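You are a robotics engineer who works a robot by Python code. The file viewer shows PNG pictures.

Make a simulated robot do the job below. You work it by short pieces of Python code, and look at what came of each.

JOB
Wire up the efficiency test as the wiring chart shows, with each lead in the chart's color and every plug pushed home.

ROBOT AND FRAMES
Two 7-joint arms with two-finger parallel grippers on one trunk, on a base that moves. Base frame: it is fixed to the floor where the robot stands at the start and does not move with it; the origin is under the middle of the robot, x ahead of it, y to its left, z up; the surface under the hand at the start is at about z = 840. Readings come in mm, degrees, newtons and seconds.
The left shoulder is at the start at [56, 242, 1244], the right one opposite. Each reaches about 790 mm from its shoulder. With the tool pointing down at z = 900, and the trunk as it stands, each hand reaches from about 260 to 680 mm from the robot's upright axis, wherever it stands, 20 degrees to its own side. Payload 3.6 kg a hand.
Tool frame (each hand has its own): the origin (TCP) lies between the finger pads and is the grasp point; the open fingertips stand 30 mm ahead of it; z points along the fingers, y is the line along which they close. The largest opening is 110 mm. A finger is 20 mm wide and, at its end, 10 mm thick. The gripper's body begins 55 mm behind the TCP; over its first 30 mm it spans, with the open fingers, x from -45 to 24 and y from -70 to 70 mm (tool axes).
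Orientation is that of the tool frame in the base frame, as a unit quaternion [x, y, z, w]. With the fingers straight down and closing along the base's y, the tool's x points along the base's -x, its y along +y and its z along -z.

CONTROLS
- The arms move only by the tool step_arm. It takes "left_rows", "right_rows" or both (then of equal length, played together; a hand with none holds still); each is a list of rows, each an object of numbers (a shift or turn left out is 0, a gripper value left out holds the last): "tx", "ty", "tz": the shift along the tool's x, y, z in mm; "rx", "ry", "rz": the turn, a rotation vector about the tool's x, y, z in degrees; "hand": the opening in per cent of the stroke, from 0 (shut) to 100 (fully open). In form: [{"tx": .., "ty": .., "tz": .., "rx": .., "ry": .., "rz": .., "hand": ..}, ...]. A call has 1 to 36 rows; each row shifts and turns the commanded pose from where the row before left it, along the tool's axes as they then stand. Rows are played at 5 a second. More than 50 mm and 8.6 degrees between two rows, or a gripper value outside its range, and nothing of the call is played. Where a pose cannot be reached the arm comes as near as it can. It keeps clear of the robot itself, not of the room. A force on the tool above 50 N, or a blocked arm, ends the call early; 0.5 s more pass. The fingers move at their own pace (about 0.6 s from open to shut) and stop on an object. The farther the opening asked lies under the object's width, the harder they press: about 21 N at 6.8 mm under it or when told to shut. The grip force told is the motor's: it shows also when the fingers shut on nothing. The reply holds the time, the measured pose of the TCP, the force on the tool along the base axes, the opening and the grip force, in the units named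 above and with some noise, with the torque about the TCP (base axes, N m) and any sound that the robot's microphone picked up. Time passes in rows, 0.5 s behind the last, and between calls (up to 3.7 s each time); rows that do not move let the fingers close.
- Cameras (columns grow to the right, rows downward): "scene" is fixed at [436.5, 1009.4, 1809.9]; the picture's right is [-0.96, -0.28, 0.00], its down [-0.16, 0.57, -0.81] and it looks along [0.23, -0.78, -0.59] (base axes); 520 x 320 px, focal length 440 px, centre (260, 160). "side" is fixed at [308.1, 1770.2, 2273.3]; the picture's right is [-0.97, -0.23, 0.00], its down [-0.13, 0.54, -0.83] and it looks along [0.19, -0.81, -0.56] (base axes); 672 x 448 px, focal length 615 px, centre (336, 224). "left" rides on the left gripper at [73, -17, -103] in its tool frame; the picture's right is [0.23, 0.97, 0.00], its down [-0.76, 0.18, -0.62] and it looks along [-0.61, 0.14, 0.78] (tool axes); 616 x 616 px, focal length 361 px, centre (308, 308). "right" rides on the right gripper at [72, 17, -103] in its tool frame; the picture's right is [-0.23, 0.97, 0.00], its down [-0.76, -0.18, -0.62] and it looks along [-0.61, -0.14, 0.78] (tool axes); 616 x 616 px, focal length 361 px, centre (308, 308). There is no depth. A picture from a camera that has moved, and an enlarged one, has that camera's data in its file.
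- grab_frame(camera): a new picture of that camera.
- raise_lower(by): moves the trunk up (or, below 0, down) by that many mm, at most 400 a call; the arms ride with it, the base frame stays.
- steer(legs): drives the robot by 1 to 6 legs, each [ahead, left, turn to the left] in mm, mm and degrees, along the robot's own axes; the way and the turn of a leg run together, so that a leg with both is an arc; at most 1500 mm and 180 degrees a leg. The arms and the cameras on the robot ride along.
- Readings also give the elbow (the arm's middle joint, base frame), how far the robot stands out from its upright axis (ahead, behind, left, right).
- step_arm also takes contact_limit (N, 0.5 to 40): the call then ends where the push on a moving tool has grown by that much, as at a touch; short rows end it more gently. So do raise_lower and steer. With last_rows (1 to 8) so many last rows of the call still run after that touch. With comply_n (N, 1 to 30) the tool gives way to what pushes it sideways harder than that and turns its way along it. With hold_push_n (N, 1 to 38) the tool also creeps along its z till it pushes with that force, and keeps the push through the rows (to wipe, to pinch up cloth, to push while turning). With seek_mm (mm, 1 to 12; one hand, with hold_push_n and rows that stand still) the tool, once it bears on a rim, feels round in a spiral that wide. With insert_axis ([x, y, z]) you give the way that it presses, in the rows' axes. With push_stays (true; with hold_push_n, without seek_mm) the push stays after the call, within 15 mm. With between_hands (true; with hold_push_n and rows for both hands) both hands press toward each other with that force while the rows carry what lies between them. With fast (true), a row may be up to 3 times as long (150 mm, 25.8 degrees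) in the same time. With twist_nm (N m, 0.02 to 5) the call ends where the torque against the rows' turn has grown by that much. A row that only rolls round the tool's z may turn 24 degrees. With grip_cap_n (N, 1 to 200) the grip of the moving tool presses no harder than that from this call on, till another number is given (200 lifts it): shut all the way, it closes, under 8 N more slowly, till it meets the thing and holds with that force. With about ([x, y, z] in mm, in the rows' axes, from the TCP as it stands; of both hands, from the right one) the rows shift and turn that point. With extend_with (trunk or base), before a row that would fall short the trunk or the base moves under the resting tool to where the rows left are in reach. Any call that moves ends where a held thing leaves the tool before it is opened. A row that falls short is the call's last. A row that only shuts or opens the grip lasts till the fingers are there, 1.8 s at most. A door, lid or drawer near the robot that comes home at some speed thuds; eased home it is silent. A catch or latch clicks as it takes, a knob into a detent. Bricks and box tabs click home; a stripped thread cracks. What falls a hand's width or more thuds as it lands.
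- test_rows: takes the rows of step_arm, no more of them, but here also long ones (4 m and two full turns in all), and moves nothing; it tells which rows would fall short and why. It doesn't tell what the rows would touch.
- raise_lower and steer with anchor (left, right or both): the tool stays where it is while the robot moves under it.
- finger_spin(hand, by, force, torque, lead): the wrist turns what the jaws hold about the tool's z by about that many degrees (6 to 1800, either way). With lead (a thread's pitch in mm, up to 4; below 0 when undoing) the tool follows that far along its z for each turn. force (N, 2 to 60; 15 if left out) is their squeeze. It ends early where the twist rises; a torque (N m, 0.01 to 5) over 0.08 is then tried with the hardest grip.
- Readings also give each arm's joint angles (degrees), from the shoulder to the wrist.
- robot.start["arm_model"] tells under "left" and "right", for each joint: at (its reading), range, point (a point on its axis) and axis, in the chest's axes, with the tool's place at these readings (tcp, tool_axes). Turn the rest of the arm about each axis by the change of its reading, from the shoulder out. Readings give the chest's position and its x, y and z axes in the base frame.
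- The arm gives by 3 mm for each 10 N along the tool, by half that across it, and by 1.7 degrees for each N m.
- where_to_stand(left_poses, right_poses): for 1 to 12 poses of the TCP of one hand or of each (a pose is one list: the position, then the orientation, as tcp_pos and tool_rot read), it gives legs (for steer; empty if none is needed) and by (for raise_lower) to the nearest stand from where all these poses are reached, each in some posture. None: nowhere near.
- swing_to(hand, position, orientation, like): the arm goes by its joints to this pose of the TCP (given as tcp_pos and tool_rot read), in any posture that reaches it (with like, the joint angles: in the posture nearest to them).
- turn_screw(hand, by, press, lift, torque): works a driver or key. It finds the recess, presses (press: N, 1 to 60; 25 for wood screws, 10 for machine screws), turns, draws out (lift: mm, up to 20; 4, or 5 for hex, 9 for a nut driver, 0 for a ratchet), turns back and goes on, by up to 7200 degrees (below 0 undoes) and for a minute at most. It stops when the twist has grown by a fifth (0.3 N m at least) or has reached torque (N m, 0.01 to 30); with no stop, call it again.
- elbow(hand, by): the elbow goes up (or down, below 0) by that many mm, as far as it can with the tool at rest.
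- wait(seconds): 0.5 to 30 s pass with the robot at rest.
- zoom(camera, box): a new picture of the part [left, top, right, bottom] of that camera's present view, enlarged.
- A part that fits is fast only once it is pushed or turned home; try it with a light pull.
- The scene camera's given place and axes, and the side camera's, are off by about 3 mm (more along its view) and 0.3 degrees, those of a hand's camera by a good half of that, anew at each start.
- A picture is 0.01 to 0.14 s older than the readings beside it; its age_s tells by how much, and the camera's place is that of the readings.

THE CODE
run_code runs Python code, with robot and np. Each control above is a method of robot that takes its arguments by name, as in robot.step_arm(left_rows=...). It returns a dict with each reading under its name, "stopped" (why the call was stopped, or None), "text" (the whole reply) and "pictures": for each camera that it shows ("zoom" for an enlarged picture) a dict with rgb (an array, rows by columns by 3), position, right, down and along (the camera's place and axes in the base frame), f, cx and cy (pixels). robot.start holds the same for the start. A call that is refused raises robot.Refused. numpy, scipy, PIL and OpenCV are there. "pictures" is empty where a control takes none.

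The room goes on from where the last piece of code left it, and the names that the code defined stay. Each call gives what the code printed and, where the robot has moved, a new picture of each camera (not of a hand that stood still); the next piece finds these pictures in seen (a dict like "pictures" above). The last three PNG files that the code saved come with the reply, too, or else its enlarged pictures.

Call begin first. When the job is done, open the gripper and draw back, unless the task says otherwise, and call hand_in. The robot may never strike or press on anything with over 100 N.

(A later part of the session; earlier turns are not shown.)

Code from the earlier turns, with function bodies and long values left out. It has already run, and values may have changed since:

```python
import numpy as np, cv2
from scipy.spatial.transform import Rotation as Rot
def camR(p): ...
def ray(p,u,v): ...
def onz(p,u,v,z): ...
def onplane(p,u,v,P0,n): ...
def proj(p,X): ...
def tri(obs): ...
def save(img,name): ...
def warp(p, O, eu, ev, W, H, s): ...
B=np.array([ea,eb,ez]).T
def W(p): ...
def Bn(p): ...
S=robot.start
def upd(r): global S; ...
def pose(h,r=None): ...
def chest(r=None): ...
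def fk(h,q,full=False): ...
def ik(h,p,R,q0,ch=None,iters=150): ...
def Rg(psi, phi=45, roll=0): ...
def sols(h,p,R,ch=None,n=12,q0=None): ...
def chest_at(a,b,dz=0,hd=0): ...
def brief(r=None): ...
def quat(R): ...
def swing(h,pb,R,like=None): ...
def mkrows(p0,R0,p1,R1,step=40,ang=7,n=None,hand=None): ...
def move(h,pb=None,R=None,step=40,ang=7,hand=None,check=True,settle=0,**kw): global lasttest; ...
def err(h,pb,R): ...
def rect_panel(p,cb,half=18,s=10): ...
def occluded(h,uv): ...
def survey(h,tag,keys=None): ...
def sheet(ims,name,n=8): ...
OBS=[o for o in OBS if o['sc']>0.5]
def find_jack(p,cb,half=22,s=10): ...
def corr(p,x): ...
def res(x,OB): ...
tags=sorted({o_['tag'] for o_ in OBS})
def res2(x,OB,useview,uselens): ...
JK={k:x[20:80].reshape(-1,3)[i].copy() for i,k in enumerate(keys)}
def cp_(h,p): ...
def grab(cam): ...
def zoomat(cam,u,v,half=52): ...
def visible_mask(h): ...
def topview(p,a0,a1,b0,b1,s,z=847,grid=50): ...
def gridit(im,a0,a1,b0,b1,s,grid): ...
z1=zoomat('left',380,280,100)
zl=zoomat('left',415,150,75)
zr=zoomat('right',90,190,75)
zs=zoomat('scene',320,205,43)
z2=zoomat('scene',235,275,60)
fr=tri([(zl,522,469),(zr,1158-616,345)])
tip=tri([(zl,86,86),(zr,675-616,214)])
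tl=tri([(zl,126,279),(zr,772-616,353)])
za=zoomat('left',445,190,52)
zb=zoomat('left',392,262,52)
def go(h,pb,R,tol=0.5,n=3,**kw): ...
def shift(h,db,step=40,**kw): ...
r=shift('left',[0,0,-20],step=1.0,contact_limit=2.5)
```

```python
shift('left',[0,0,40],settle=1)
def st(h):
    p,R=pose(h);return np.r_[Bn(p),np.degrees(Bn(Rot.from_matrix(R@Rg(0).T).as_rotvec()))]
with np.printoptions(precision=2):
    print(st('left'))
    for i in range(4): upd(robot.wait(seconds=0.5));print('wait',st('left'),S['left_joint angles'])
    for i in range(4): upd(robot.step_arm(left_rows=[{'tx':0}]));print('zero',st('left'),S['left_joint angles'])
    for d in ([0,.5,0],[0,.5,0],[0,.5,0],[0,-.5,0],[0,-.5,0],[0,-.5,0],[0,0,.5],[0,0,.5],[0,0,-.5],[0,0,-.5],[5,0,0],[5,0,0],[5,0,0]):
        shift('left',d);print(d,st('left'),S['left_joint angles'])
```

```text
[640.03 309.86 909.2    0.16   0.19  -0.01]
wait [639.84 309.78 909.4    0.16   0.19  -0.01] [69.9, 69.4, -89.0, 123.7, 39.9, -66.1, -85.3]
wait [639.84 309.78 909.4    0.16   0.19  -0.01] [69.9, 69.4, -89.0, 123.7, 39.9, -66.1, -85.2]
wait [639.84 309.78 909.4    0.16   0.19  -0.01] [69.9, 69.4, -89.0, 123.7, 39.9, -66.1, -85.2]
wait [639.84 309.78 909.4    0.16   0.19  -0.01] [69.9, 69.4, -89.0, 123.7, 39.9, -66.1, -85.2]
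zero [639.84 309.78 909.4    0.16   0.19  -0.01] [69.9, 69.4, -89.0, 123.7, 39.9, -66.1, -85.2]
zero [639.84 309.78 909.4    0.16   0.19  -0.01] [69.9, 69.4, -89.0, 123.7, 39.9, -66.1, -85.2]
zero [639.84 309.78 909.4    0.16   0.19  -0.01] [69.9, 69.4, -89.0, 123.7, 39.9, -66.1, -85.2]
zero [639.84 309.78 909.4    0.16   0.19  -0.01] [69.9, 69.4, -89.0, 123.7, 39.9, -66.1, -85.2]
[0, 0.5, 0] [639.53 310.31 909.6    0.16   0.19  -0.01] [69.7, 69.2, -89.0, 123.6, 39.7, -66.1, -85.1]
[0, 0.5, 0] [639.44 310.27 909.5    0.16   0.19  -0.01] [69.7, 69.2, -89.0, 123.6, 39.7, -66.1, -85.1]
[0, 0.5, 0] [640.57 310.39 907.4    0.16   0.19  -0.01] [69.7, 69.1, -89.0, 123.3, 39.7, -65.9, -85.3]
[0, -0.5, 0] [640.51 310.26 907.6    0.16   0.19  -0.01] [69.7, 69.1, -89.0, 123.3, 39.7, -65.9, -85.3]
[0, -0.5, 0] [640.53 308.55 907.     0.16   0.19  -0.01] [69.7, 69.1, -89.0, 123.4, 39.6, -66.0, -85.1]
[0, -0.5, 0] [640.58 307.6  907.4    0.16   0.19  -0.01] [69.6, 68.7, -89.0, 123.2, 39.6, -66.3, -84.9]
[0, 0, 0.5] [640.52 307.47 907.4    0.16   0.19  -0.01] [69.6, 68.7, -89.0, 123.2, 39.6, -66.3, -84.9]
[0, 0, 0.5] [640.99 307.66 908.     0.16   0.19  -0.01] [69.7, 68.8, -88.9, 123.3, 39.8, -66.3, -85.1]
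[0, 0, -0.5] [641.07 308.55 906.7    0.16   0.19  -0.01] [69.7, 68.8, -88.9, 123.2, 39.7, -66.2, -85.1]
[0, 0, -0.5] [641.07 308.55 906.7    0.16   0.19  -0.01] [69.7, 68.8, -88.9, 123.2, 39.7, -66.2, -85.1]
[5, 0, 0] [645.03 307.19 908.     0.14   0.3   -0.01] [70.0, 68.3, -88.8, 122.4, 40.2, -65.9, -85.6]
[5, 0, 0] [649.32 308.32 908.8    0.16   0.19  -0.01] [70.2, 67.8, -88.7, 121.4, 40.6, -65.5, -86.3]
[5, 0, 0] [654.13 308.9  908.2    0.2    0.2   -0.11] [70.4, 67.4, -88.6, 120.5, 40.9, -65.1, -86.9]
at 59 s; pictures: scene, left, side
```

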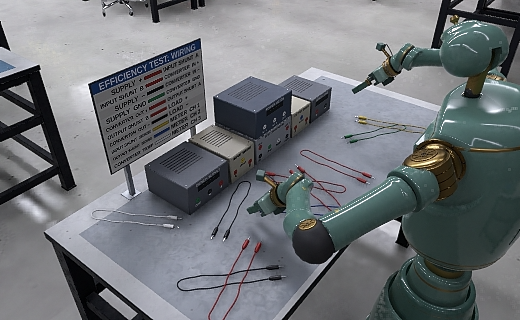

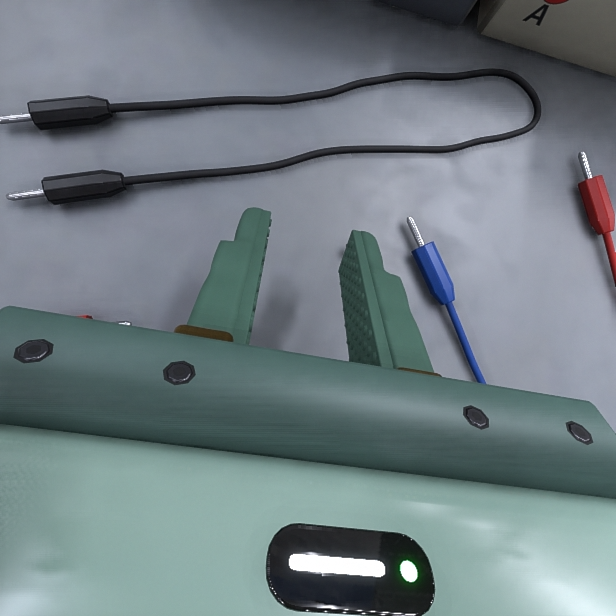

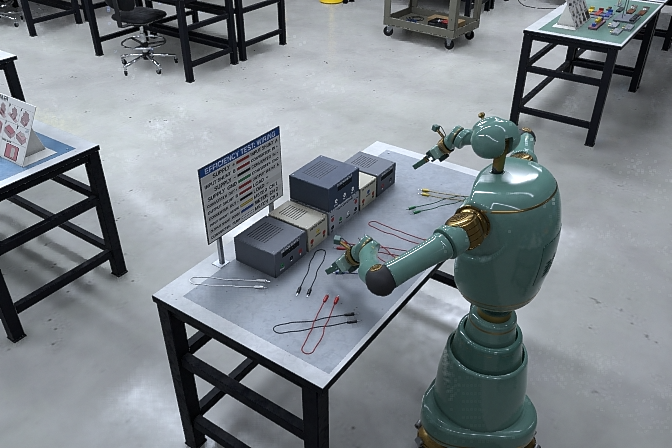

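```python
from scipy.optimize import minimize
from scipy.ndimage import map_coordinates
def ring(s,r,n,ph=0): 
    t=np.arange(n)*2*np.pi/n+ph; return np.c_[np.full(n,s),r*np.cos(t),r*np.sin(t)]
PIN=np.r_[ring(0,2,16),ring(16,2,16),ring(18,0.8,16)]
BODY=np.r_[ring(0,7.5,8,np.pi/8),ring(-26,7.5,8,np.pi/8),ring(-34,4,8,np.pi/8)]
def plugR(psi,pitch=0,roll=0):
    return B@Rot.from_euler('ZYX',[psi,-pitch,roll],degrees=True).as_matrix()
def hulls(p,P,R):
    return [cv2.convexHull(proj(p,P+M@R.T).astype(np.float32))[:,0,:] for M in (PIN,BODY)]
def edge_samples(p,P,R,n=(70,130)):
    H=hulls(p,P,R);pts=[];ns=[]
    for i,h in enumerate(H):
        seg=np.roll(h,-1,0)-h;L=np.linalg.norm(seg,axis=1)+1e-9;cs=np.r_[0,np.cumsum(L)]
        t=(np.arange(n[i])+.5)/n[i]*cs[-1];k=np.searchsorted(cs,t)-1
        q=h[k]+seg[k]*((t-cs[k])/L[k])[:,None];nn=np.c_[seg[k,1],-seg[k,0]]/L[k][:,None]
        if i==0:
            keep=np.array([cv2.pointPolygonTest(H[1],(float(x),float(y)),False)<0 for x,y in q]);q=q[keep];nn=nn[keep]
        pts.append(q);ns.append(nn)
    return np.concatenate(pts),np.concatenate(ns)
def grads(p,sig):
    im=cv2.GaussianBlur(np.log(np.asarray(p['rgb']).astype(np.float32)+15),(0,0),sig)
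    return cv2.Sobel(im,cv2.CV_32F,1,0)*sig/8,cv2.Sobel(im,cv2.CV_32F,0,1)*sig/8
def escore(G,q,nn):
    m=(q-0.5).astype(np.float32)
    gx=cv2.remap(G[0],m[None,:,0],m[None,:,1],cv2.INTER_LINEAR)[0];gy=cv2.remap(G[1],m[None,:,0],m[None,:,1],cv2.INTER_LINEAR)[0]
    g=np.linalg.norm(gx*nn[:,:1]+gy*nn[:,1:],axis=1);return np.tanh(g/0.3).sum()/180
def draw_plug(p,P,R,im=None,col=(255,255,0)):
    im=np.array(p['rgb']).copy() if im is None else im
    for h in hulls(p,P,R): cv2.polylines(im,[((h-.5)*16).astype(np.int32)],True,col,1,cv2.LINE_AA,4)
    return im
def fit_table(p,a,b,psi,rng_=8,z=847):
    sc=p['f']/np.linalg.norm(W([a,b,z])-p['position'])
    G=grads(p,max(1.5,0.8*sc))
    f=lambda x,G:-escore(G,*edge_samples(p,W([x[0],x[1],z]),plugR(x[2])))
    cand=[]
    for dp in(-10,-5,0,5,10):
        q,nn=edge_samples(p,W([a,b,z]),plugR(psi+dp));u0=proj(p,W([a,b,z]))
        for da in np.arange(-rng_,rng_+.1,1.5):
            for db in np.arange(-rng_,rng_+.1,1.5):
                cand.append((-escore(G,q+proj(p,W([a+da,b+db,z]))-u0,nn),a+da,b+db,psi+dp))
    x=np.array(min(cand)[1:])
    for sg in(0.6,0.25):
        G=grads(p,max(1.0,sg*sc));s=minimize(f,x,args=(G,),method='Nelder-Mead',options=dict(initial_simplex=np.r_[[x],x+np.diag([.8,.8,2])],xatol=.02,fatol=1e-4));x=s.x
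    return x,-s.fun
def look_plug(h,a,b,psi,rng_=8,z=847):
    g=grab(h);c=W([a,b,z])-8*plugR(psi)[:,0];uv=proj(g,c);half=max(52,g['f']*42/np.linalg.norm(c-g['position']))
    zz=zoomat(h,*uv,half);x,sc=fit_table(zz,a,b,psi,rng_,z)
    print('plug',x,round(sc,2));return x,draw_plug(zz,W([x[0],x[1],z]),plugR(x[2]))
g=grab('left')
ims=[];K1=[]
for f_,t_ in(((29,114),(108,108)),((44,190),(124,180))):
    F=Bn(onz(g,*f_,847));T=Bn(onz(g,*t_,847));psi=np.degrees(np.arctan2(*(F-T)[1::-1]));print(F,psi)
    x,im=look_plug('left',F[0],F[1],psi);ims.append(im);K1.append(x)
save(np.hstack(ims),'a.png')
FT=np.array([-10,0,30.])+6*np.array([.7071,0,-.7071])+18*np.array([.7071,0,.7071])  # plug front face in tool frame
print(FT)
def grip_pose(x,dz=0):
    R=Rg(x[2]);return Bn(W([x[0],x[1],847+dz])-R@FT),R
for x in K1:
    pb,R=grip_pose(x);print(pb)
    for h in('left','right'):
        for m,q,el in sols(h,W(pb),R,q0=S[h+'_joint angles'])[:3]:print(h,round(m),q,Bn(el))
```

```text
[721.4 446.2 847. ] 110.35893333703098
plug [719.6 441.9 113.9] 0.44
[686.6 431.5 847. ] 111.39546560876563
plug [685.6 428.1 112.1] 0.51
[ 7.   0.  38.5]
[732.6 412.5 869.3]
[697.6 398.3 869.3]
left 32 [  79.2   26.5  -92.4   49.5  101.8 -132.     5.7] [ 488.5  357.9 1100.4]
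left 23 [ 54.6   0.    6.9  49.5  80.3 134.3  47.6] [ 459.8  248.1 1002.5]
left 22 [ 54.8  -0.9   9.   49.5  79.  132.9  47.9] [ 460.1  244.2 1002.9]
at 59 s; pictures: a.png
```

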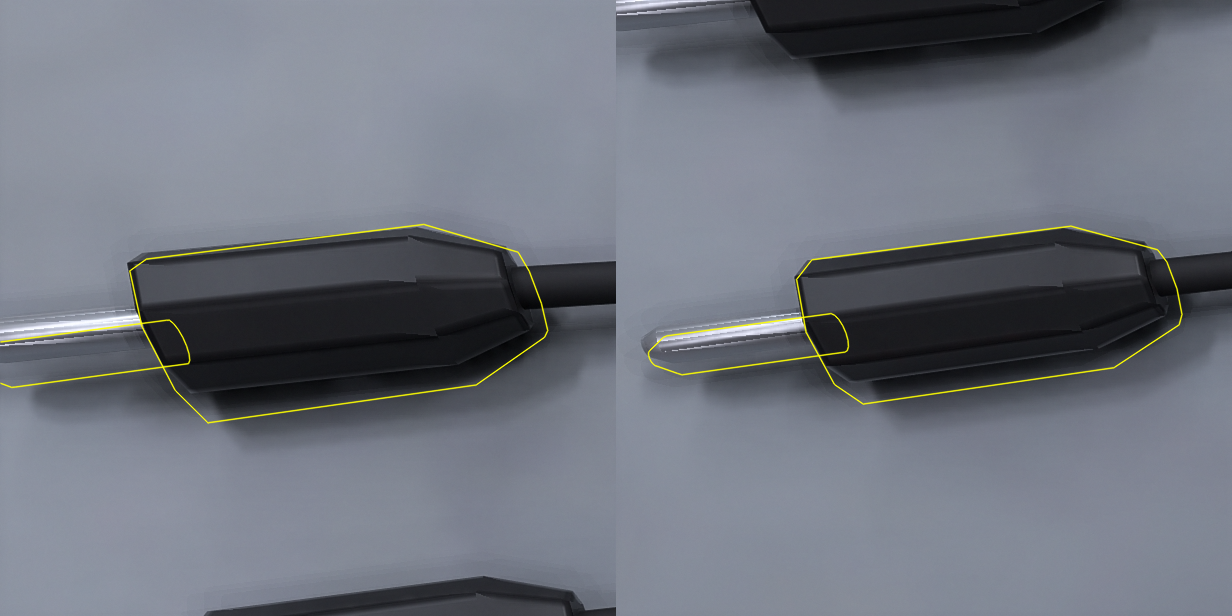

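```python
zb=zoomat('left',430,260,60);F=Bn(onz(zb,*proj(zb,onz(g,425,247,847)),847));print(F)
im=topview(zb,F[0]-45,F[0]+25,F[1]-35,F[1]+25,10,846.5,10);save(im,'a.png')
zk=zoomat('left',65,187,65)
im=topview(zk,660,720,380,460,10,846.5,10);save(im,'b.png')
```

```text
[698.6 241.8 847. ]
at 59 s; pictures: a.png, b.png
```

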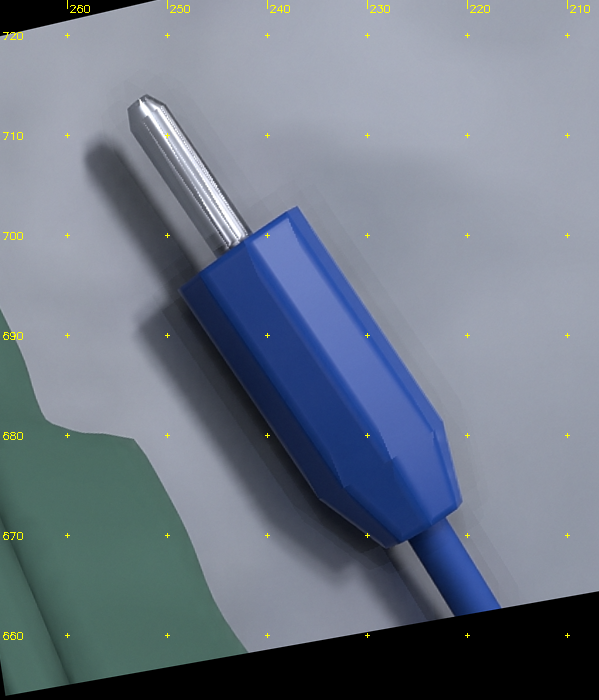

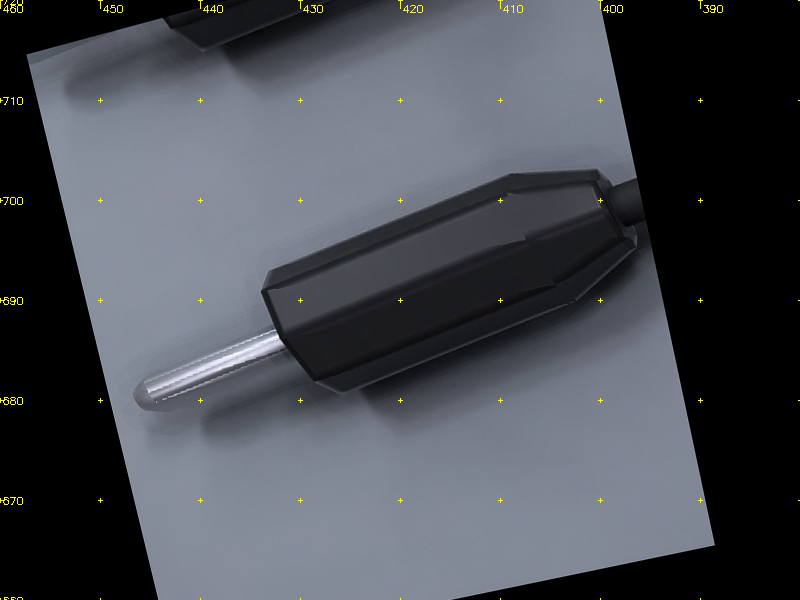

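```python
BODY=np.r_[ring(0,7.05,8),ring(-25.7,7.05,8),ring(-33.5,4.3,8)]
ims=[]
for i,x in enumerate(K1):
    K1[i],im=look_plug('left',*x);ims.append(im)
x,im=look_plug('left',698.6,242.8,34);ims.append(im)
save(cv2.resize(np.hstack(ims),None,fx=.66,fy=.66,interpolation=cv2.INTER_AREA),'a.png')
def chest_b(a,b,hd=0):
    cp,cR=chest();x,y,h0=S['robot x, y, heading'];Rz=Rot.from_euler('z',hd-21.235-h0,degrees=True).as_matrix()
    return W([a,b,0])+Rz@(cp-[x,y,0]),Rz@cR
pb,R=grip_pose(K1[0])
for (a0,b0,hd) in((145,0,0),(190,60,0),(190,150,0),(190,150,15),(190,250,0)):
    s=sols('left',W(pb),R,chest_b(a0,b0,hd),n=5,q0=[79,26,-92,50,100,-132,6])
    print(a0,b0,hd,[(round(m),q.round()) for m,q,el in s[:1]])
```

```text
plug [719.6 442.1 114.3] 0.5
plug [686.2 428.5 111.9] 0.53
plug [694.9 248.5  34.1] 0.42
145 0 0 []
190 60 0 [(33, array([  84.,   24., -105.,   53.,  115., -131.,   15.]))]
190 150 0 [(29, array([  85.,   12., -109.,   49.,  125., -135.,   24.]))]
190 150 15 []
190 250 0 [(16, array([  81.,   -7., -101.,   28.,  124., -142.,   26.]))]
at 59 s; pictures: a.png
```

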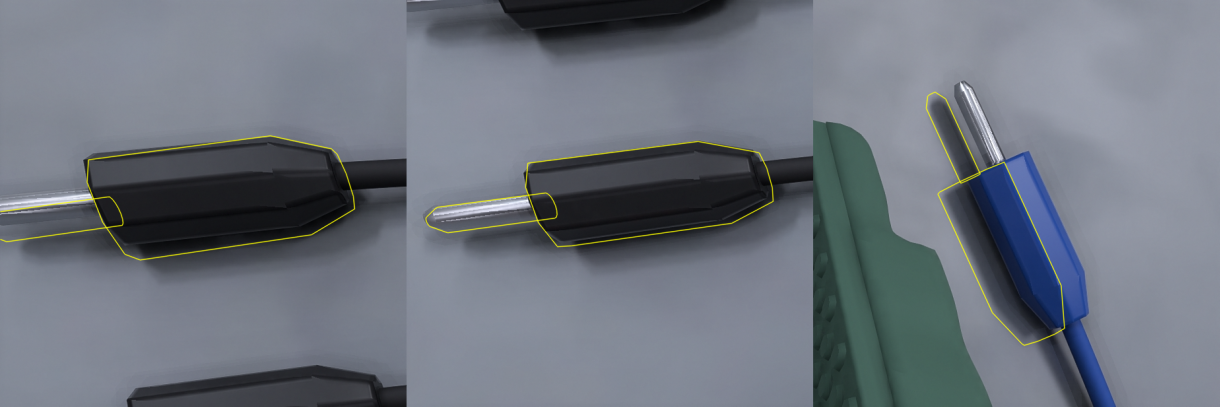

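```python
def grads(p,sig):
    im=np.log(np.asarray(p['rgb']).astype(np.float32)+15);m=im.mean(2,keepdims=True)
    im=np.concatenate([m,(im-m)*3],2)
    im=cv2.GaussianBlur(im,(0,0),sig)
    return cv2.Sobel(im,cv2.CV_32F,1,0)*sig/8,cv2.Sobel(im,cv2.CV_32F,0,1)*sig/8
def escore(G,q,nn):
    m=(q-0.5).astype(np.float32)
    gx=cv2.remap(G[0],m[None,:,0],m[None,:,1],cv2.INTER_LINEAR)[0];gy=cv2.remap(G[1],m[None,:,0],m[None,:,1],cv2.INTER_LINEAR)[0]
    g=np.linalg.norm(gx*nn[:,:1]+gy*nn[:,1:],axis=1);return np.tanh(g/0.25).sum()/180
def wire(p,P,R,im=None):
    im=np.array(p['rgb']).copy() if im is None else im
    q=proj(p,P+BODY@R.T)-.5
    for v in q: cv2.circle(im,(int(round(v[0])),int(round(v[1]))),2,(255,255,0),-1)
    h=hulls(p,P,R)[0];cv2.polylines(im,[((h-.5)*16).astype(np.int32)],True,(255,255,0),1,cv2.LINE_AA,4)
    return im
save(np.hstack([wire(zk,W([686.6,429,847]),plugR(112)),wire(zb,W([698.6,242.8,847]),plugR(34))]),'a.png')
```

```text
at 59 s; pictures: a.png
```

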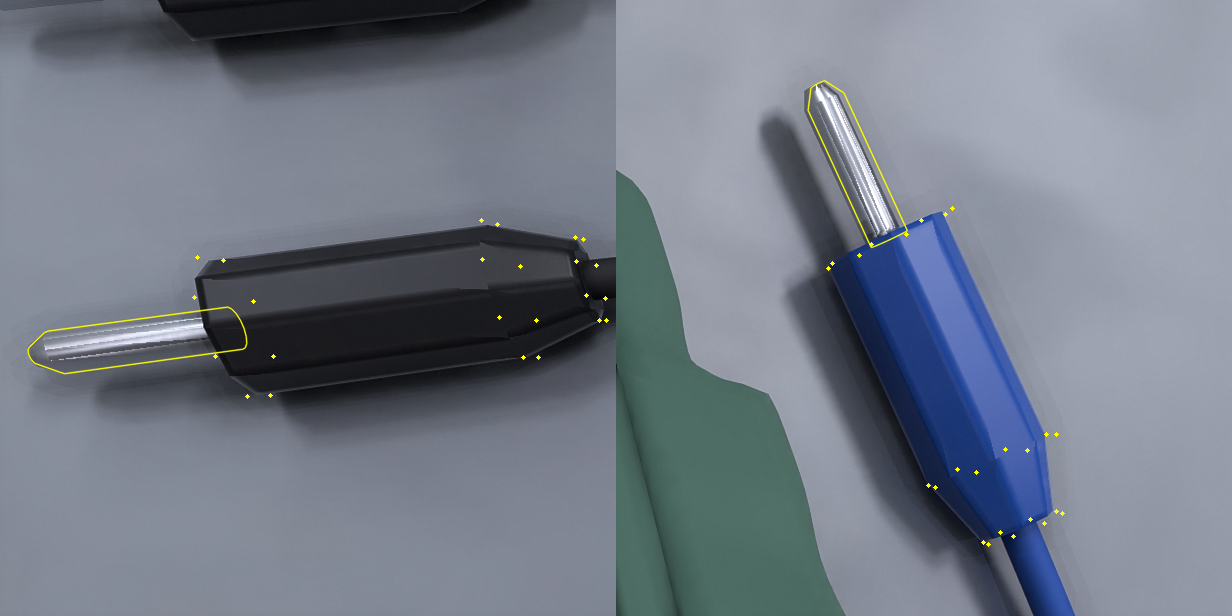

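```python
BODY=np.r_[ring(0,7.0,8,np.pi/8),ring(-25.7,7.0,8,np.pi/8),ring(-33.5,4.3,8,np.pi/8)]
ZP=846.5
ims=[]
for i,x in enumerate(K1):
    K1[i],im=look_plug('left',*x,z=ZP);ims.append(im)
x,im=look_plug('left',698.6,242.8,34,z=ZP);ims.append(im)
save(cv2.resize(np.hstack(ims),None,fx=.66,fy=.66,interpolation=cv2.INTER_AREA),'a.png')
```

```text
plug [720.7 442.9 112.4] 0.41
plug [685.8 428.8 112.8] 0.47
plug [698.  244.6  36.8] 0.58
at 59 s; pictures: a.png
```

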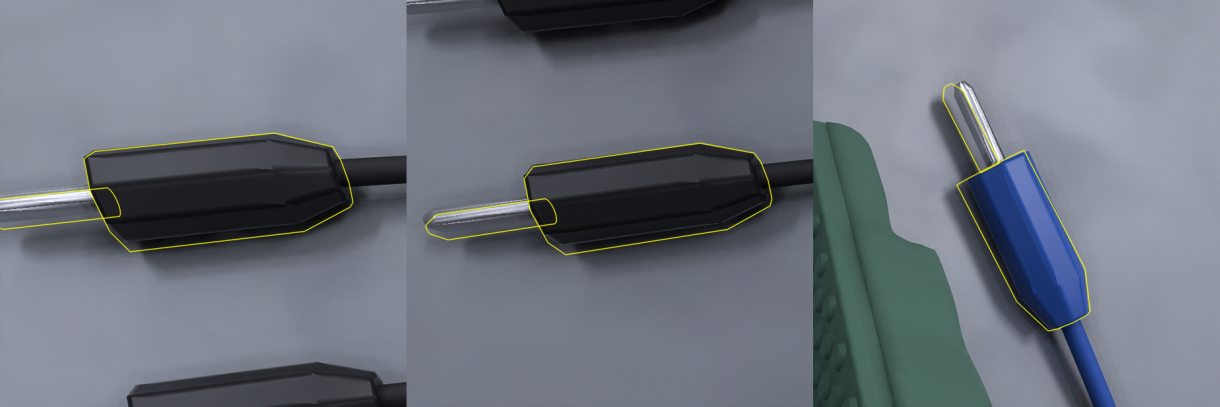

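```python
def setmodel(r,L1,L2,r2,rp=2,Lp=18):
    global BODY,PIN
    BODY=np.r_[ring(0,r,8,np.pi/8),ring(-L1,r,8,np.pi/8),ring(-L2,r2,8,np.pi/8)]
    PIN=np.r_[ring(0,rp,16),ring(Lp-2,rp,16),ring(Lp,0.8,16)]
ims=[]
for p,x0 in((zb,[698.6,243,34]),(zk,[686.6,429,112])):
    x=np.r_[x0,6.5,25.7,33.5,4.2,2,18]
    for sg in (2.5,1.5):
        G=grads(p,sg)
        def f(x):
            setmodel(*x[3:]);return -escore(G,*edge_samples(p,W([x[0],x[1],846.2]),plugR(x[2])))
        s=minimize(f,x,method='Nelder-Mead',options=dict(initial_simplex=np.r_[[x],x+np.diag([.3,.3,1,.2,.3,.3,.2,.1,.3])],maxfev=1500));x=s.x
    with np.printoptions(precision=2):print(x,s.fun)
    f(x);ims.append(draw_plug(p,W([x[0],x[1],846.2]),plugR(x[2])))
save(np.hstack(ims),'a.png')
```

```text
[698.81 243.12  34.57   6.28  25.61  33.5    3.78   1.76  17.78] -0.8376237750053406
[686.75 429.6  111.77   6.42  25.68  33.59   3.92   1.51  18.69] -0.5404267907142639
at 59 s; pictures: a.png
```

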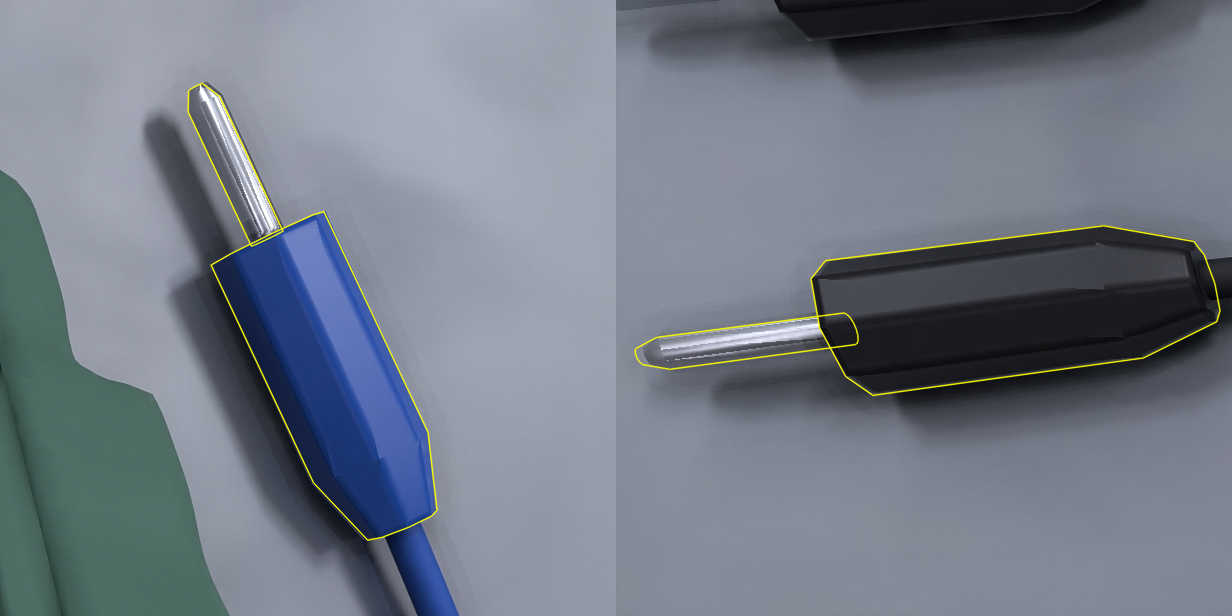

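```python
setmodel(6.38,25.8,33.7,3.9,1.85,18);ZP=846.0
FT=np.array([-10,0,30.])+5.3*np.array([.7071,0,-.7071])+18.5*np.array([.7071,0,.7071])
def grip_pose(x,dz=0):
    R=Rg(x[2]);return Bn(W([x[0],x[1],ZP+dz])-R@FT),R
def base_to(a,b,hd=0,**kw):
    x,y,h0=S['robot x, y, heading'];d=W([a,b,0])-[x,y,0];d=Rot.from_euler('z',-h0,degrees=True).apply(d)
    return upd(robot.steer(legs=[[float(d[0]),float(d[1]),float(hd-21.235-h0)]],**kw))
move('left',[660,330,1000],Rg(0))
base_to(185,70);brief();print(S['stands out'])
z=zoomat('side',470,280,112)
```

```text
t 61.9 stopped: None | base [187.1  69. ] 0.0 chest [ 235.    68.8 1197.8]
  left [699.9 395.4 998.4] F [-1.4 -0.   0.7] gap 30.9 g 0.0 q [81, 73, -83, 125, 60, -71, -96]
  right [ 677.  -260.9 1079. ] F [-0.  -0.2 -0.2] gap 110.0 g 0.0 q [75, 78, -61, 132, 79, -85, -98]
[546.0, 324.0, 600.0, 610.0]
at 62 s; pictures: scene, right, left, side, 259_zoom.png
```

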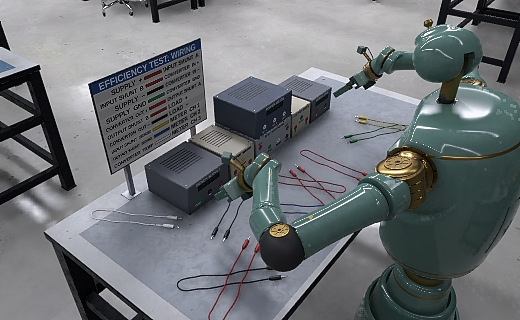

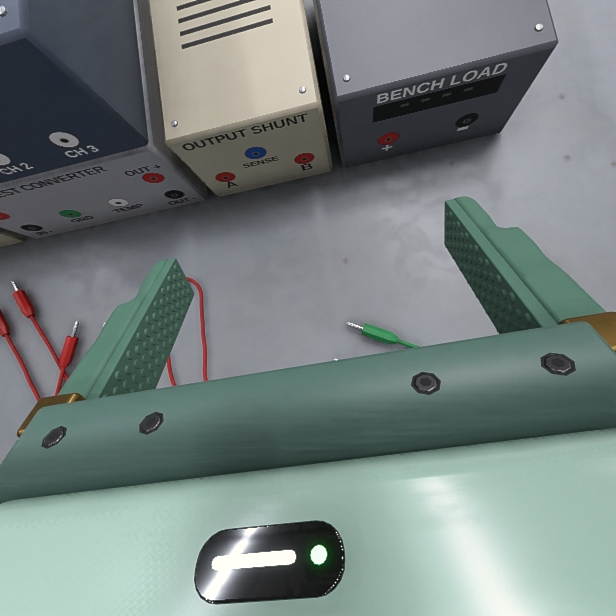

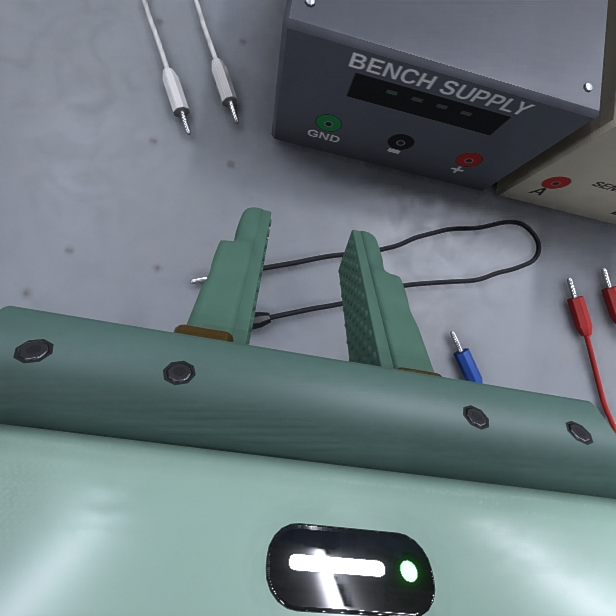

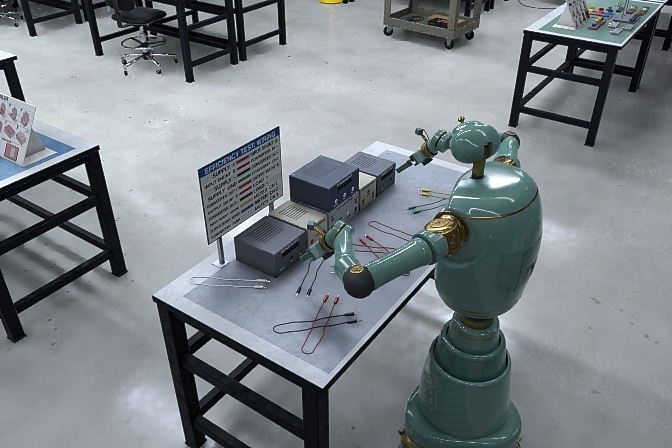

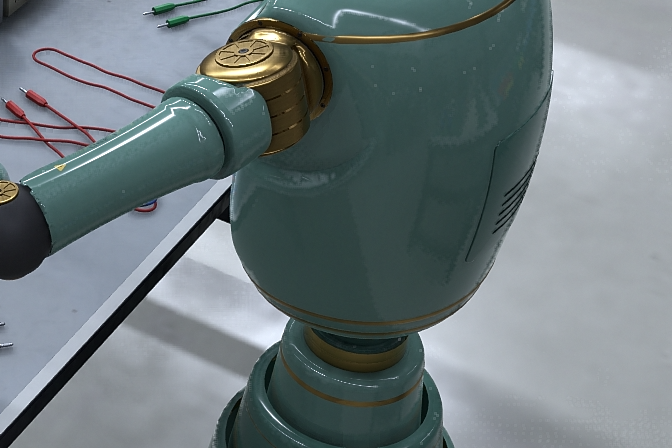

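```python
x=np.array([721,444,112.]);pb,R=grip_pose(x,60)
move('left',pb-[25,0,-30],R,hand=26);go('left',pb,R,n=0);brief();print(Bn(S['left_elbow']))
x,im=look_plug('left',*x,z=ZP);save(im,'a.png')
z=zoomat('scene',215,200,70);save(z['rgb'],'b.png')
```

```text
t 66.9 stopped: None | base [186.8  68.6] 0.0 chest [ 235.5   67.5 1197.2]
  left [727.5 414.1 930. ] F [-0.3  0.5  0.1] gap 28.5 g 0.0 q [92, 27, -106, 64, 126, -142, 23]
  right [ 675.5 -259.7 1079.3] F [-0.7 -0.3  1.5] gap 110.0 g 0.0 q [75, 78, -60, 132, 79, -85, -98]
[ 540.5  426.8 1155.8]
plug [722.7 445.7 112.3] 0.55
at 67 s; pictures: scene, left, side, a.png, b.png
```

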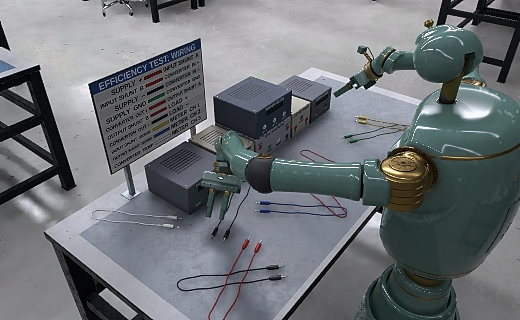

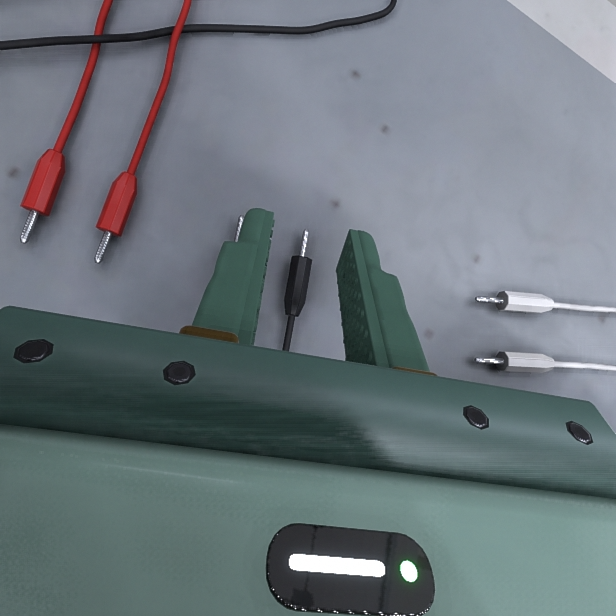

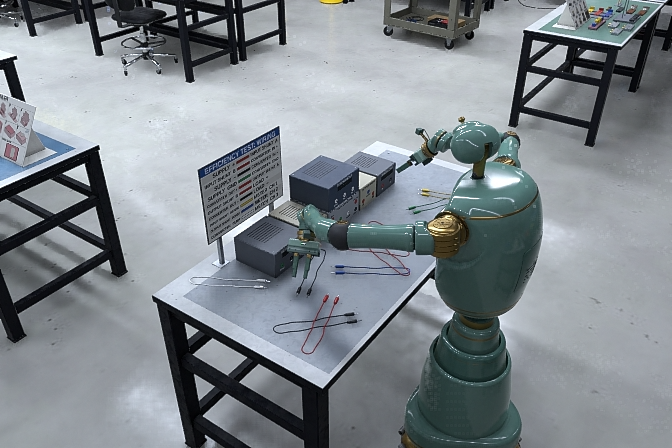

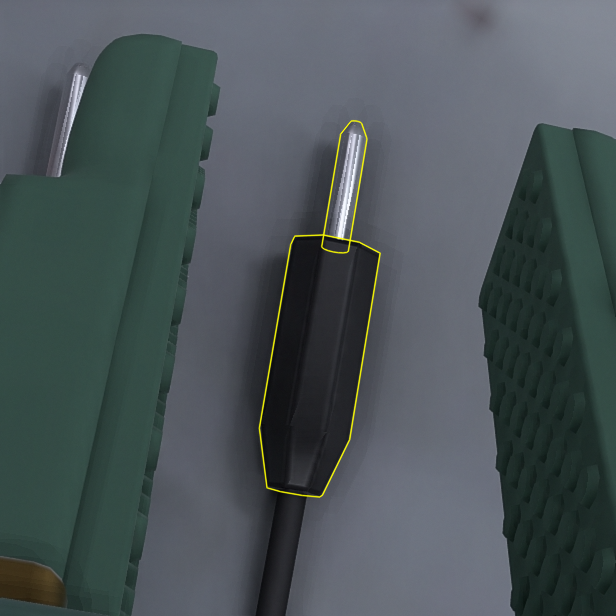

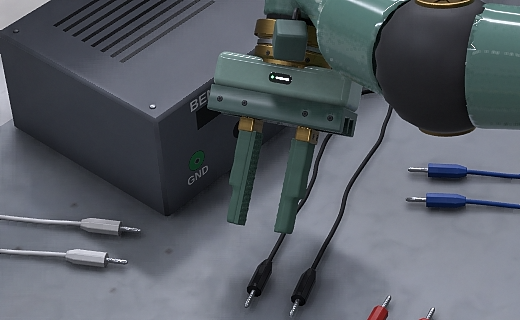

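```python
def hand(h,v,n=1,**kw): return upd(robot.step_arm(**{h+'_rows':[{'hand':float(v)}]*n},**kw))
def descend(h,x):
    pb,R=grip_pose(x,10);r=move(h,pb,R,step=15,contact_limit=8,settle=1)
    if r['stopped']: raise RuntimeError('touch')
    print('pre',*err(h,pb,R))
    pb,R=grip_pose(x,-2.5);r=move(h,pb,R,step=1.2,check=False,contact_limit=2.0)
    print('down',*err(h,*grip_pose(x)),Bn(S[h+'_contact_force']))
descend('left',x)
g=grab('left');x2,im=look_plug('left',*x,rng_=3,z=ZP);save(im,'a.png')
p,R=pose('left');print(R.T@(W([x2[0],x2[1],ZP])-p),FT)
```

```text
pre [5.2 0.8 0. ] [ 0.1 -0.1 -0.2]
STOPPED stopped in row 11 (left hand): the force on the tool changed by as much as was asked; the commanded pose now lies on the row's line, as far along as the tool got
down [ 1.2  0.1 -1.4] [ 0.1 -0.   0.3] [-0.6 -0.   2.2]
plug [721.8 445.4 112.4] 0.48
[ 8.1 -1.9 38.7] [ 6.8  0.  39.3]
at 72 s; pictures: scene, left, side, a.png
```

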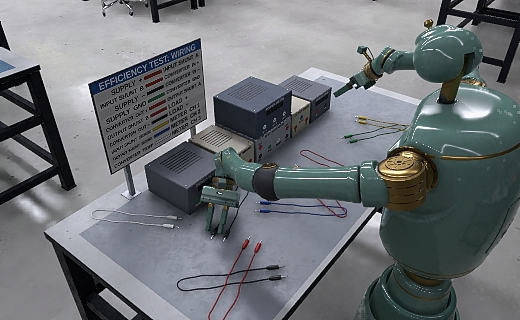

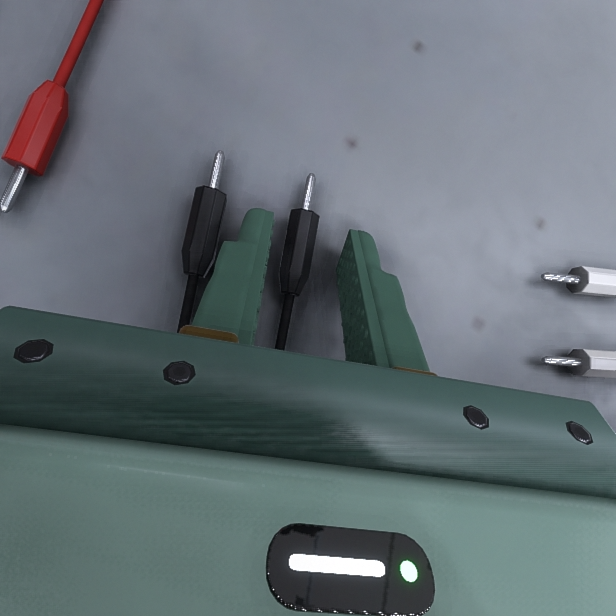

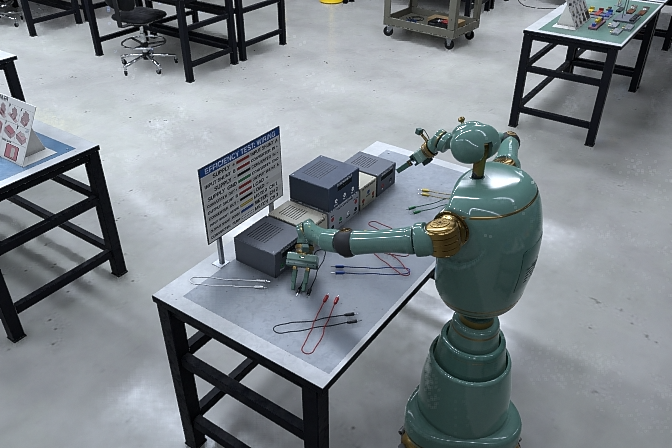

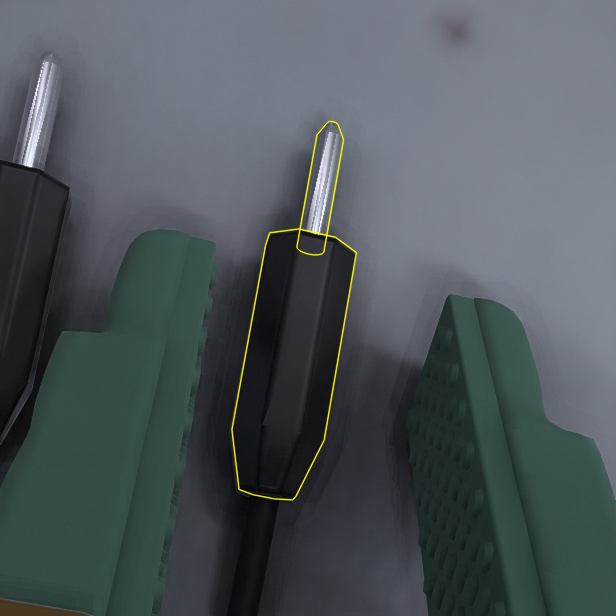

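```python
shift('left',[-1.2,-0.5,0.5]);hand('left',0,3);brief()
shift('left',[0,0,15],step=5);shift('left',[0,0,35],step=12,settle=1);brief()
def inhand(h,x0=None,show=True):
    # x: front-face centre in tool frame (3), pitch, yaw
    p,R=pose(h);g=grab(h)
    U=np.array([[.7071,0,.7071],[0,-1,0],[.7071,0,-.7071]]).T  # plug frame in tool frame
    zz=zoomat(h,*proj(g,p+R@(FT-8*U[:,0])),80)
    def PR(x): return p+R@(FT+U@x[:3]),R@U@Rot.from_euler('ZY',[x[4],-x[3]],degrees=True).as_matrix()
    x=np.zeros(5) if x0 is None else x0
    G=grads(zz,5);best=min(((-escore(G,*edge_samples(zz,*PR(x+[ds,dy,0,0,0]))),ds,dy) for ds in np.arange(-6,6.1,.5) for dy in(-1,-.5,0,.5,1)));x=x+[best[1],best[2],0,0,0]
    for sg in(3,1.5):
        G=grads(zz,sg);f=lambda x:-escore(G,*edge_samples(zz,*PR(x)))+1e-4*(x[3]/2)**2
        s=minimize(f,x,method='Nelder-Mead',options=dict(initial_simplex=np.r_[[x],x+np.diag([.4,.3,1.5,3,1])],maxfev=800));x=s.x
    print('inhand',x,round(-s.fun,2));return x,draw_plug(zz,*PR(x))
xi,im=inhand('left');save(im,'a.png')
z=zoomat('scene',*proj(grab('scene'),pose('left')[0]+[0,0,-15]),43);save(z['rgb'],'b.png')
```

```text
t 73.4 stopped: None | base [186.9  68.7] 0.0 chest [ 235.9   67.5 1197.1]
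  left [734.3 414.7 869. ] F [ 0.2  0.2 -0.4] gap 11.0 g 21.1 q [83, 22, -102, 51, 113, -132, 14]
  right [ 675.7 -259.7 1079.1] F [ 0.2 -1.  -0.1] gap 110.0 g 0.0 q [75, 78, -60, 132, 79, -85, -98]
t 75.7 stopped: None | base [186.9  68.7] 0.0 chest [ 236.    67.4 1197.1]
  left [735.5 413.7 919.3] F [ 0.2  0.3 -0.1] gap 11.0 g 21.5 q [90, 25, -105, 59, 123, -140, 21]
  right [ 675.9 -259.8 1078.9] F [-0.2 -0.3 -0.8] gap 110.0 g 0.1 q [75, 78, -60, 132, 79, -85, -98]
inhand [ 0.3 -0.2 -2.   1.2 -0.5] 0.43
at 76 s; pictures: scene, left, side, a.png, b.png
```

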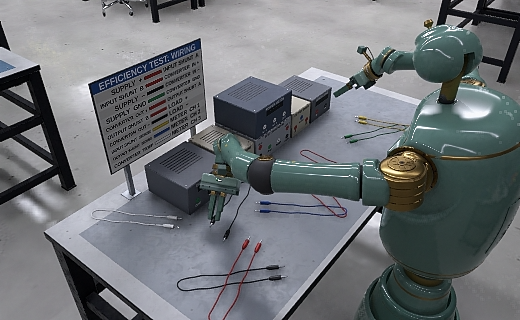

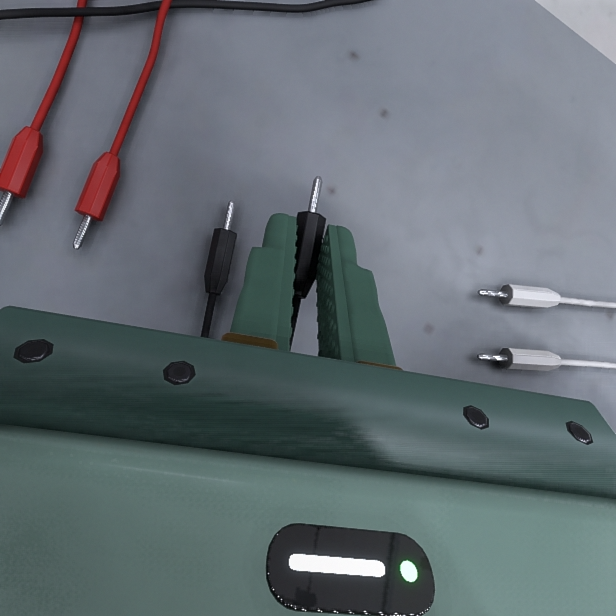

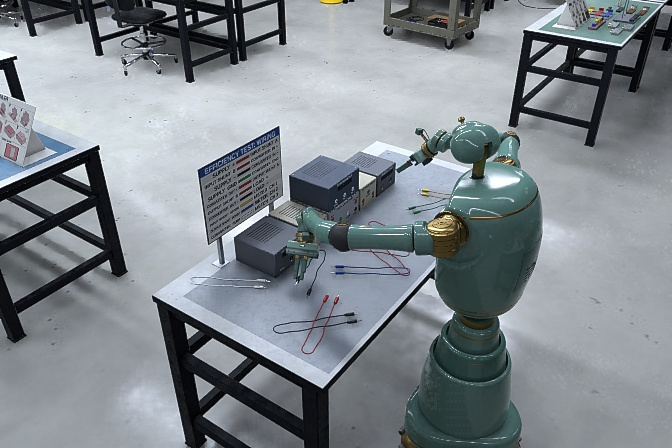

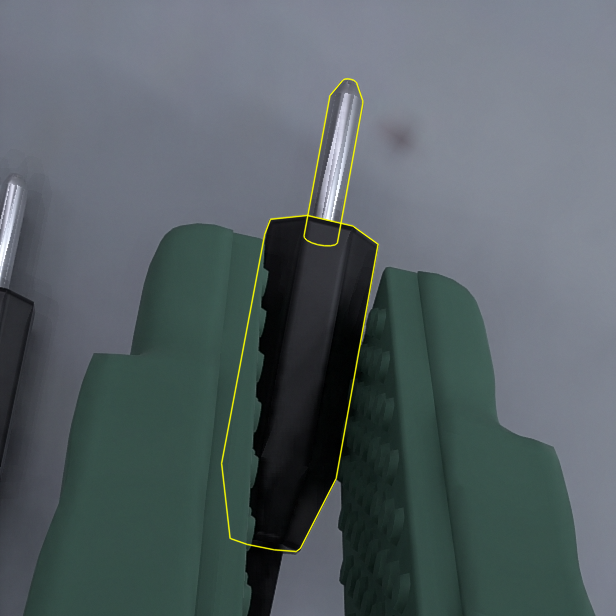

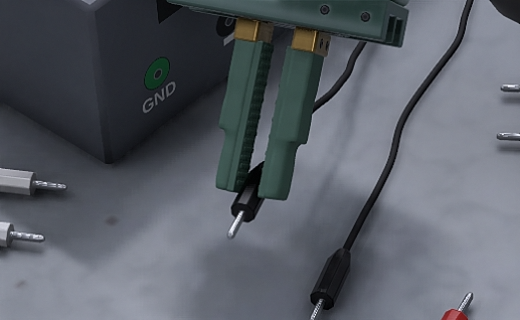

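```python
U=np.array([[.7071,0,.7071],[0,-1,0],[.7071,0,-.7071]]).T
PSI0=-0.19
def ins_pose(k,gap,xi=np.zeros(3),off=(0,0)):
    # gap: pin tip to the panel
    R=Rg(PSI0);F=JK[k]+[-0.7-18-gap,off[0],off[1]]
    return Bn(W(F)-R@(FT+U@xi[:3])),R
pb,R=ins_pose('S-',20)
move('left',pb+[-30,20,45],R,step=25,ang=6)
go('left',pb,R,tol=1.0,n=2);print(err('left',pb,R));brief()
xi,im=inhand('left')
def aim(h,k,xi):
    p,R=pose(h);g=grab(h);z=zoomat(h,*proj(g,W(JK[k])),60)
    X,sc,vis=find_jack(z,JK[k],half=14)
    tip=Bn(p+R@(FT+U@(xi[:3]+[18,0,0])))
    print('jack seen',X-JK[k],round(sc,2),'tip-jack',tip-JK[k]);return X,tip,vis
X,tip,vis=aim('left','S-',xi*[1,1,0,0,0])
save(im,'a.png')
z=zoomat('scene',*proj(grab('scene'),W(JK['S-']-[25,0,0])),43);save(z['rgb'],'b.png')
```

```text
(array([ 1.9, -0.2,  0.8]), array([-0.1, -0.2,  0. ]))
t 82.9 stopped: None | base [186.9  68.7] 0.0 chest [ 235.9   68.3 1196.9]
  left [771.2 328.3 902.2] F [-0.3  0.6 -0.3] gap 11.0 g 20.4 q [81, 52, -97, 105, 45, -63, -85]
  right [ 676.1 -260.7 1079.2] F [-0.1  0.8  0.5] gap 110.0 g 0.0 q [75, 78, -60, 132, 79, -85, -98]
inhand [-1.2 -0.7 -2.2 -0.4  1. ] 0.39
jack seen [ 0.  -1.3 -0.5] 0.87 tip-jack [-19.9  -0.9   0.9]
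at 83 s; pictures: scene, left, side, a.png, b.png
```

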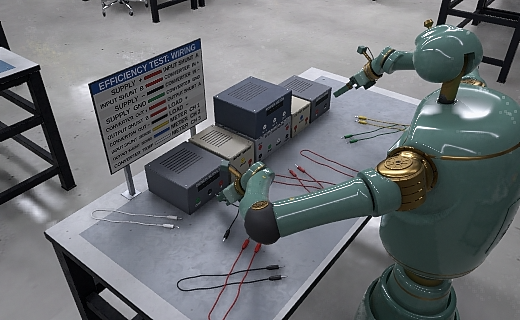

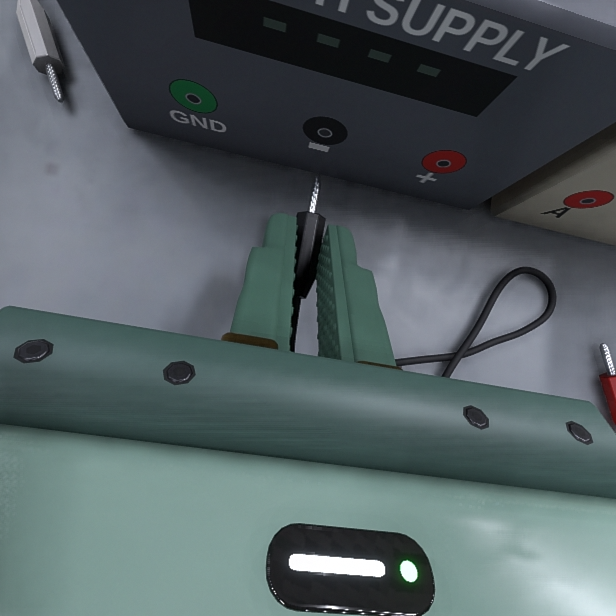

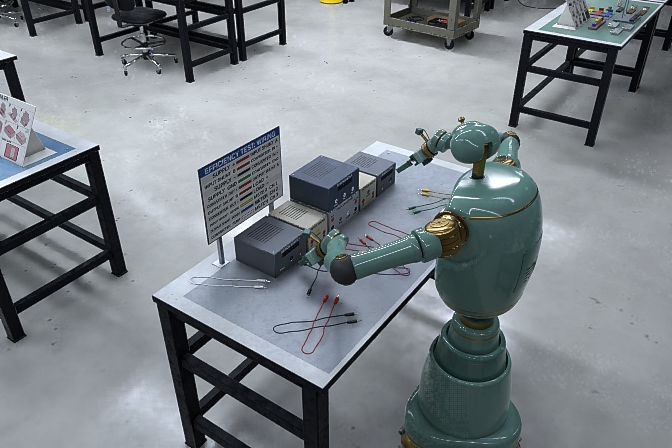

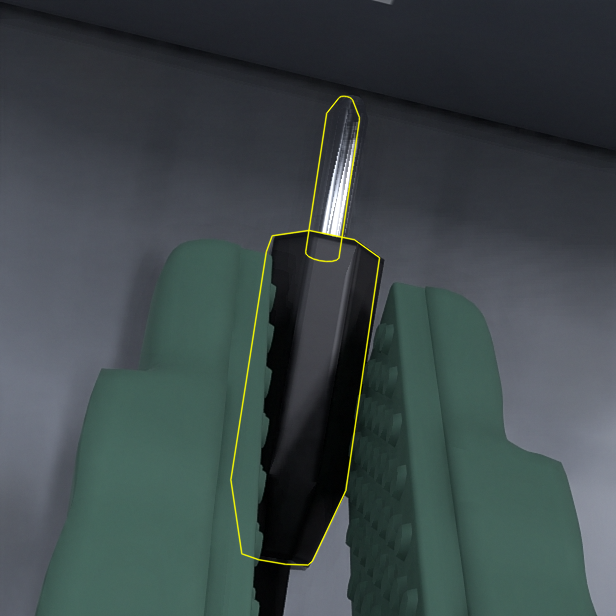

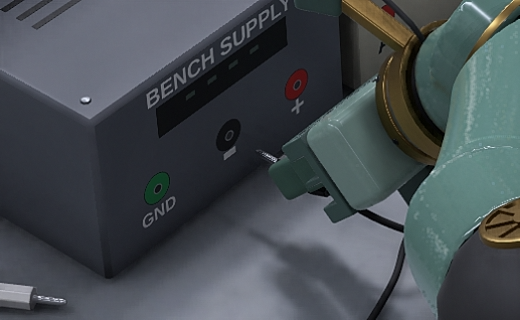

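```python
CT={}
for h in('left','right'):
    L=[];RR=[]
    for t in tags:
        o_=[o for o in OBS if o['tag']==t and o['h']==h]
        if not o_:continue
        o_=o_[0];p,R=o_['tool'];L.append(R.T@(o_['p']['position']-p));RR.append(camR(o_['p'])@R)
    L=np.array(L)
    with np.printoptions(precision=2):print(h,L.T,np.degrees([(Rot.from_matrix(r)*Rot.from_matrix(RR[0]).inv()).as_rotvec() for r in RR]).T)
    CT[h]=(L.mean(0),Rot.from_matrix(RR).mean().as_matrix())
g=robot.grab_frame(camera='left');p,R=pose('left');print(R.T@(g['pictures']['left']['position']-p));print(g['text'])
upd(robot.wait(seconds=0.5));g=robot.grab_frame(camera='left');p,R=pose('left');print(R.T@(g['pictures']['left']['position']-p),Bn(p))
```

```text
left [[  72.87   73.38   73.58   72.56   71.33   73.12   72.08]
 [ -15.42  -19.27  -18.78  -17.38  -17.15  -18.66  -18.17]
 [-100.91 -101.68 -103.79 -102.27 -102.24 -101.78 -103.09]] [[ 0.    0.11  0.11 -0.08  0.06  0.01 -0.05]
 [ 0.    0.01 -0.1  -0.06 -0.04  0.08 -0.09]
 [ 0.    0.13  0.12  0.11  0.02  0.02 -0.  ]]
right [[  72.19   71.64   72.48   71.63   72.33   71.78   73.01   70.81]
 [  16.97   17.05   16.5    16.68   17.53   16.12   16.69   16.74]
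 [-102.43 -104.12 -100.41 -101.2  -102.49 -101.66 -101.28 -102.64]] [[ 0.   -0.15 -0.2  -0.03 -0.16  0.01 -0.11 -0.06]
 [ 0.   -0.08 -0.1  -0.09 -0.07 -0.05 -0.04 -0.13]
 [ 0.   -0.01  0.12  0.07  0.11  0.11  0.15  0.02]]
[  71.7  -16.6 -103.5]
taken
[  71.7  -16.7 -103.4] [771.  327.8 902.7]
at 83 s; pictures: scene, side
```

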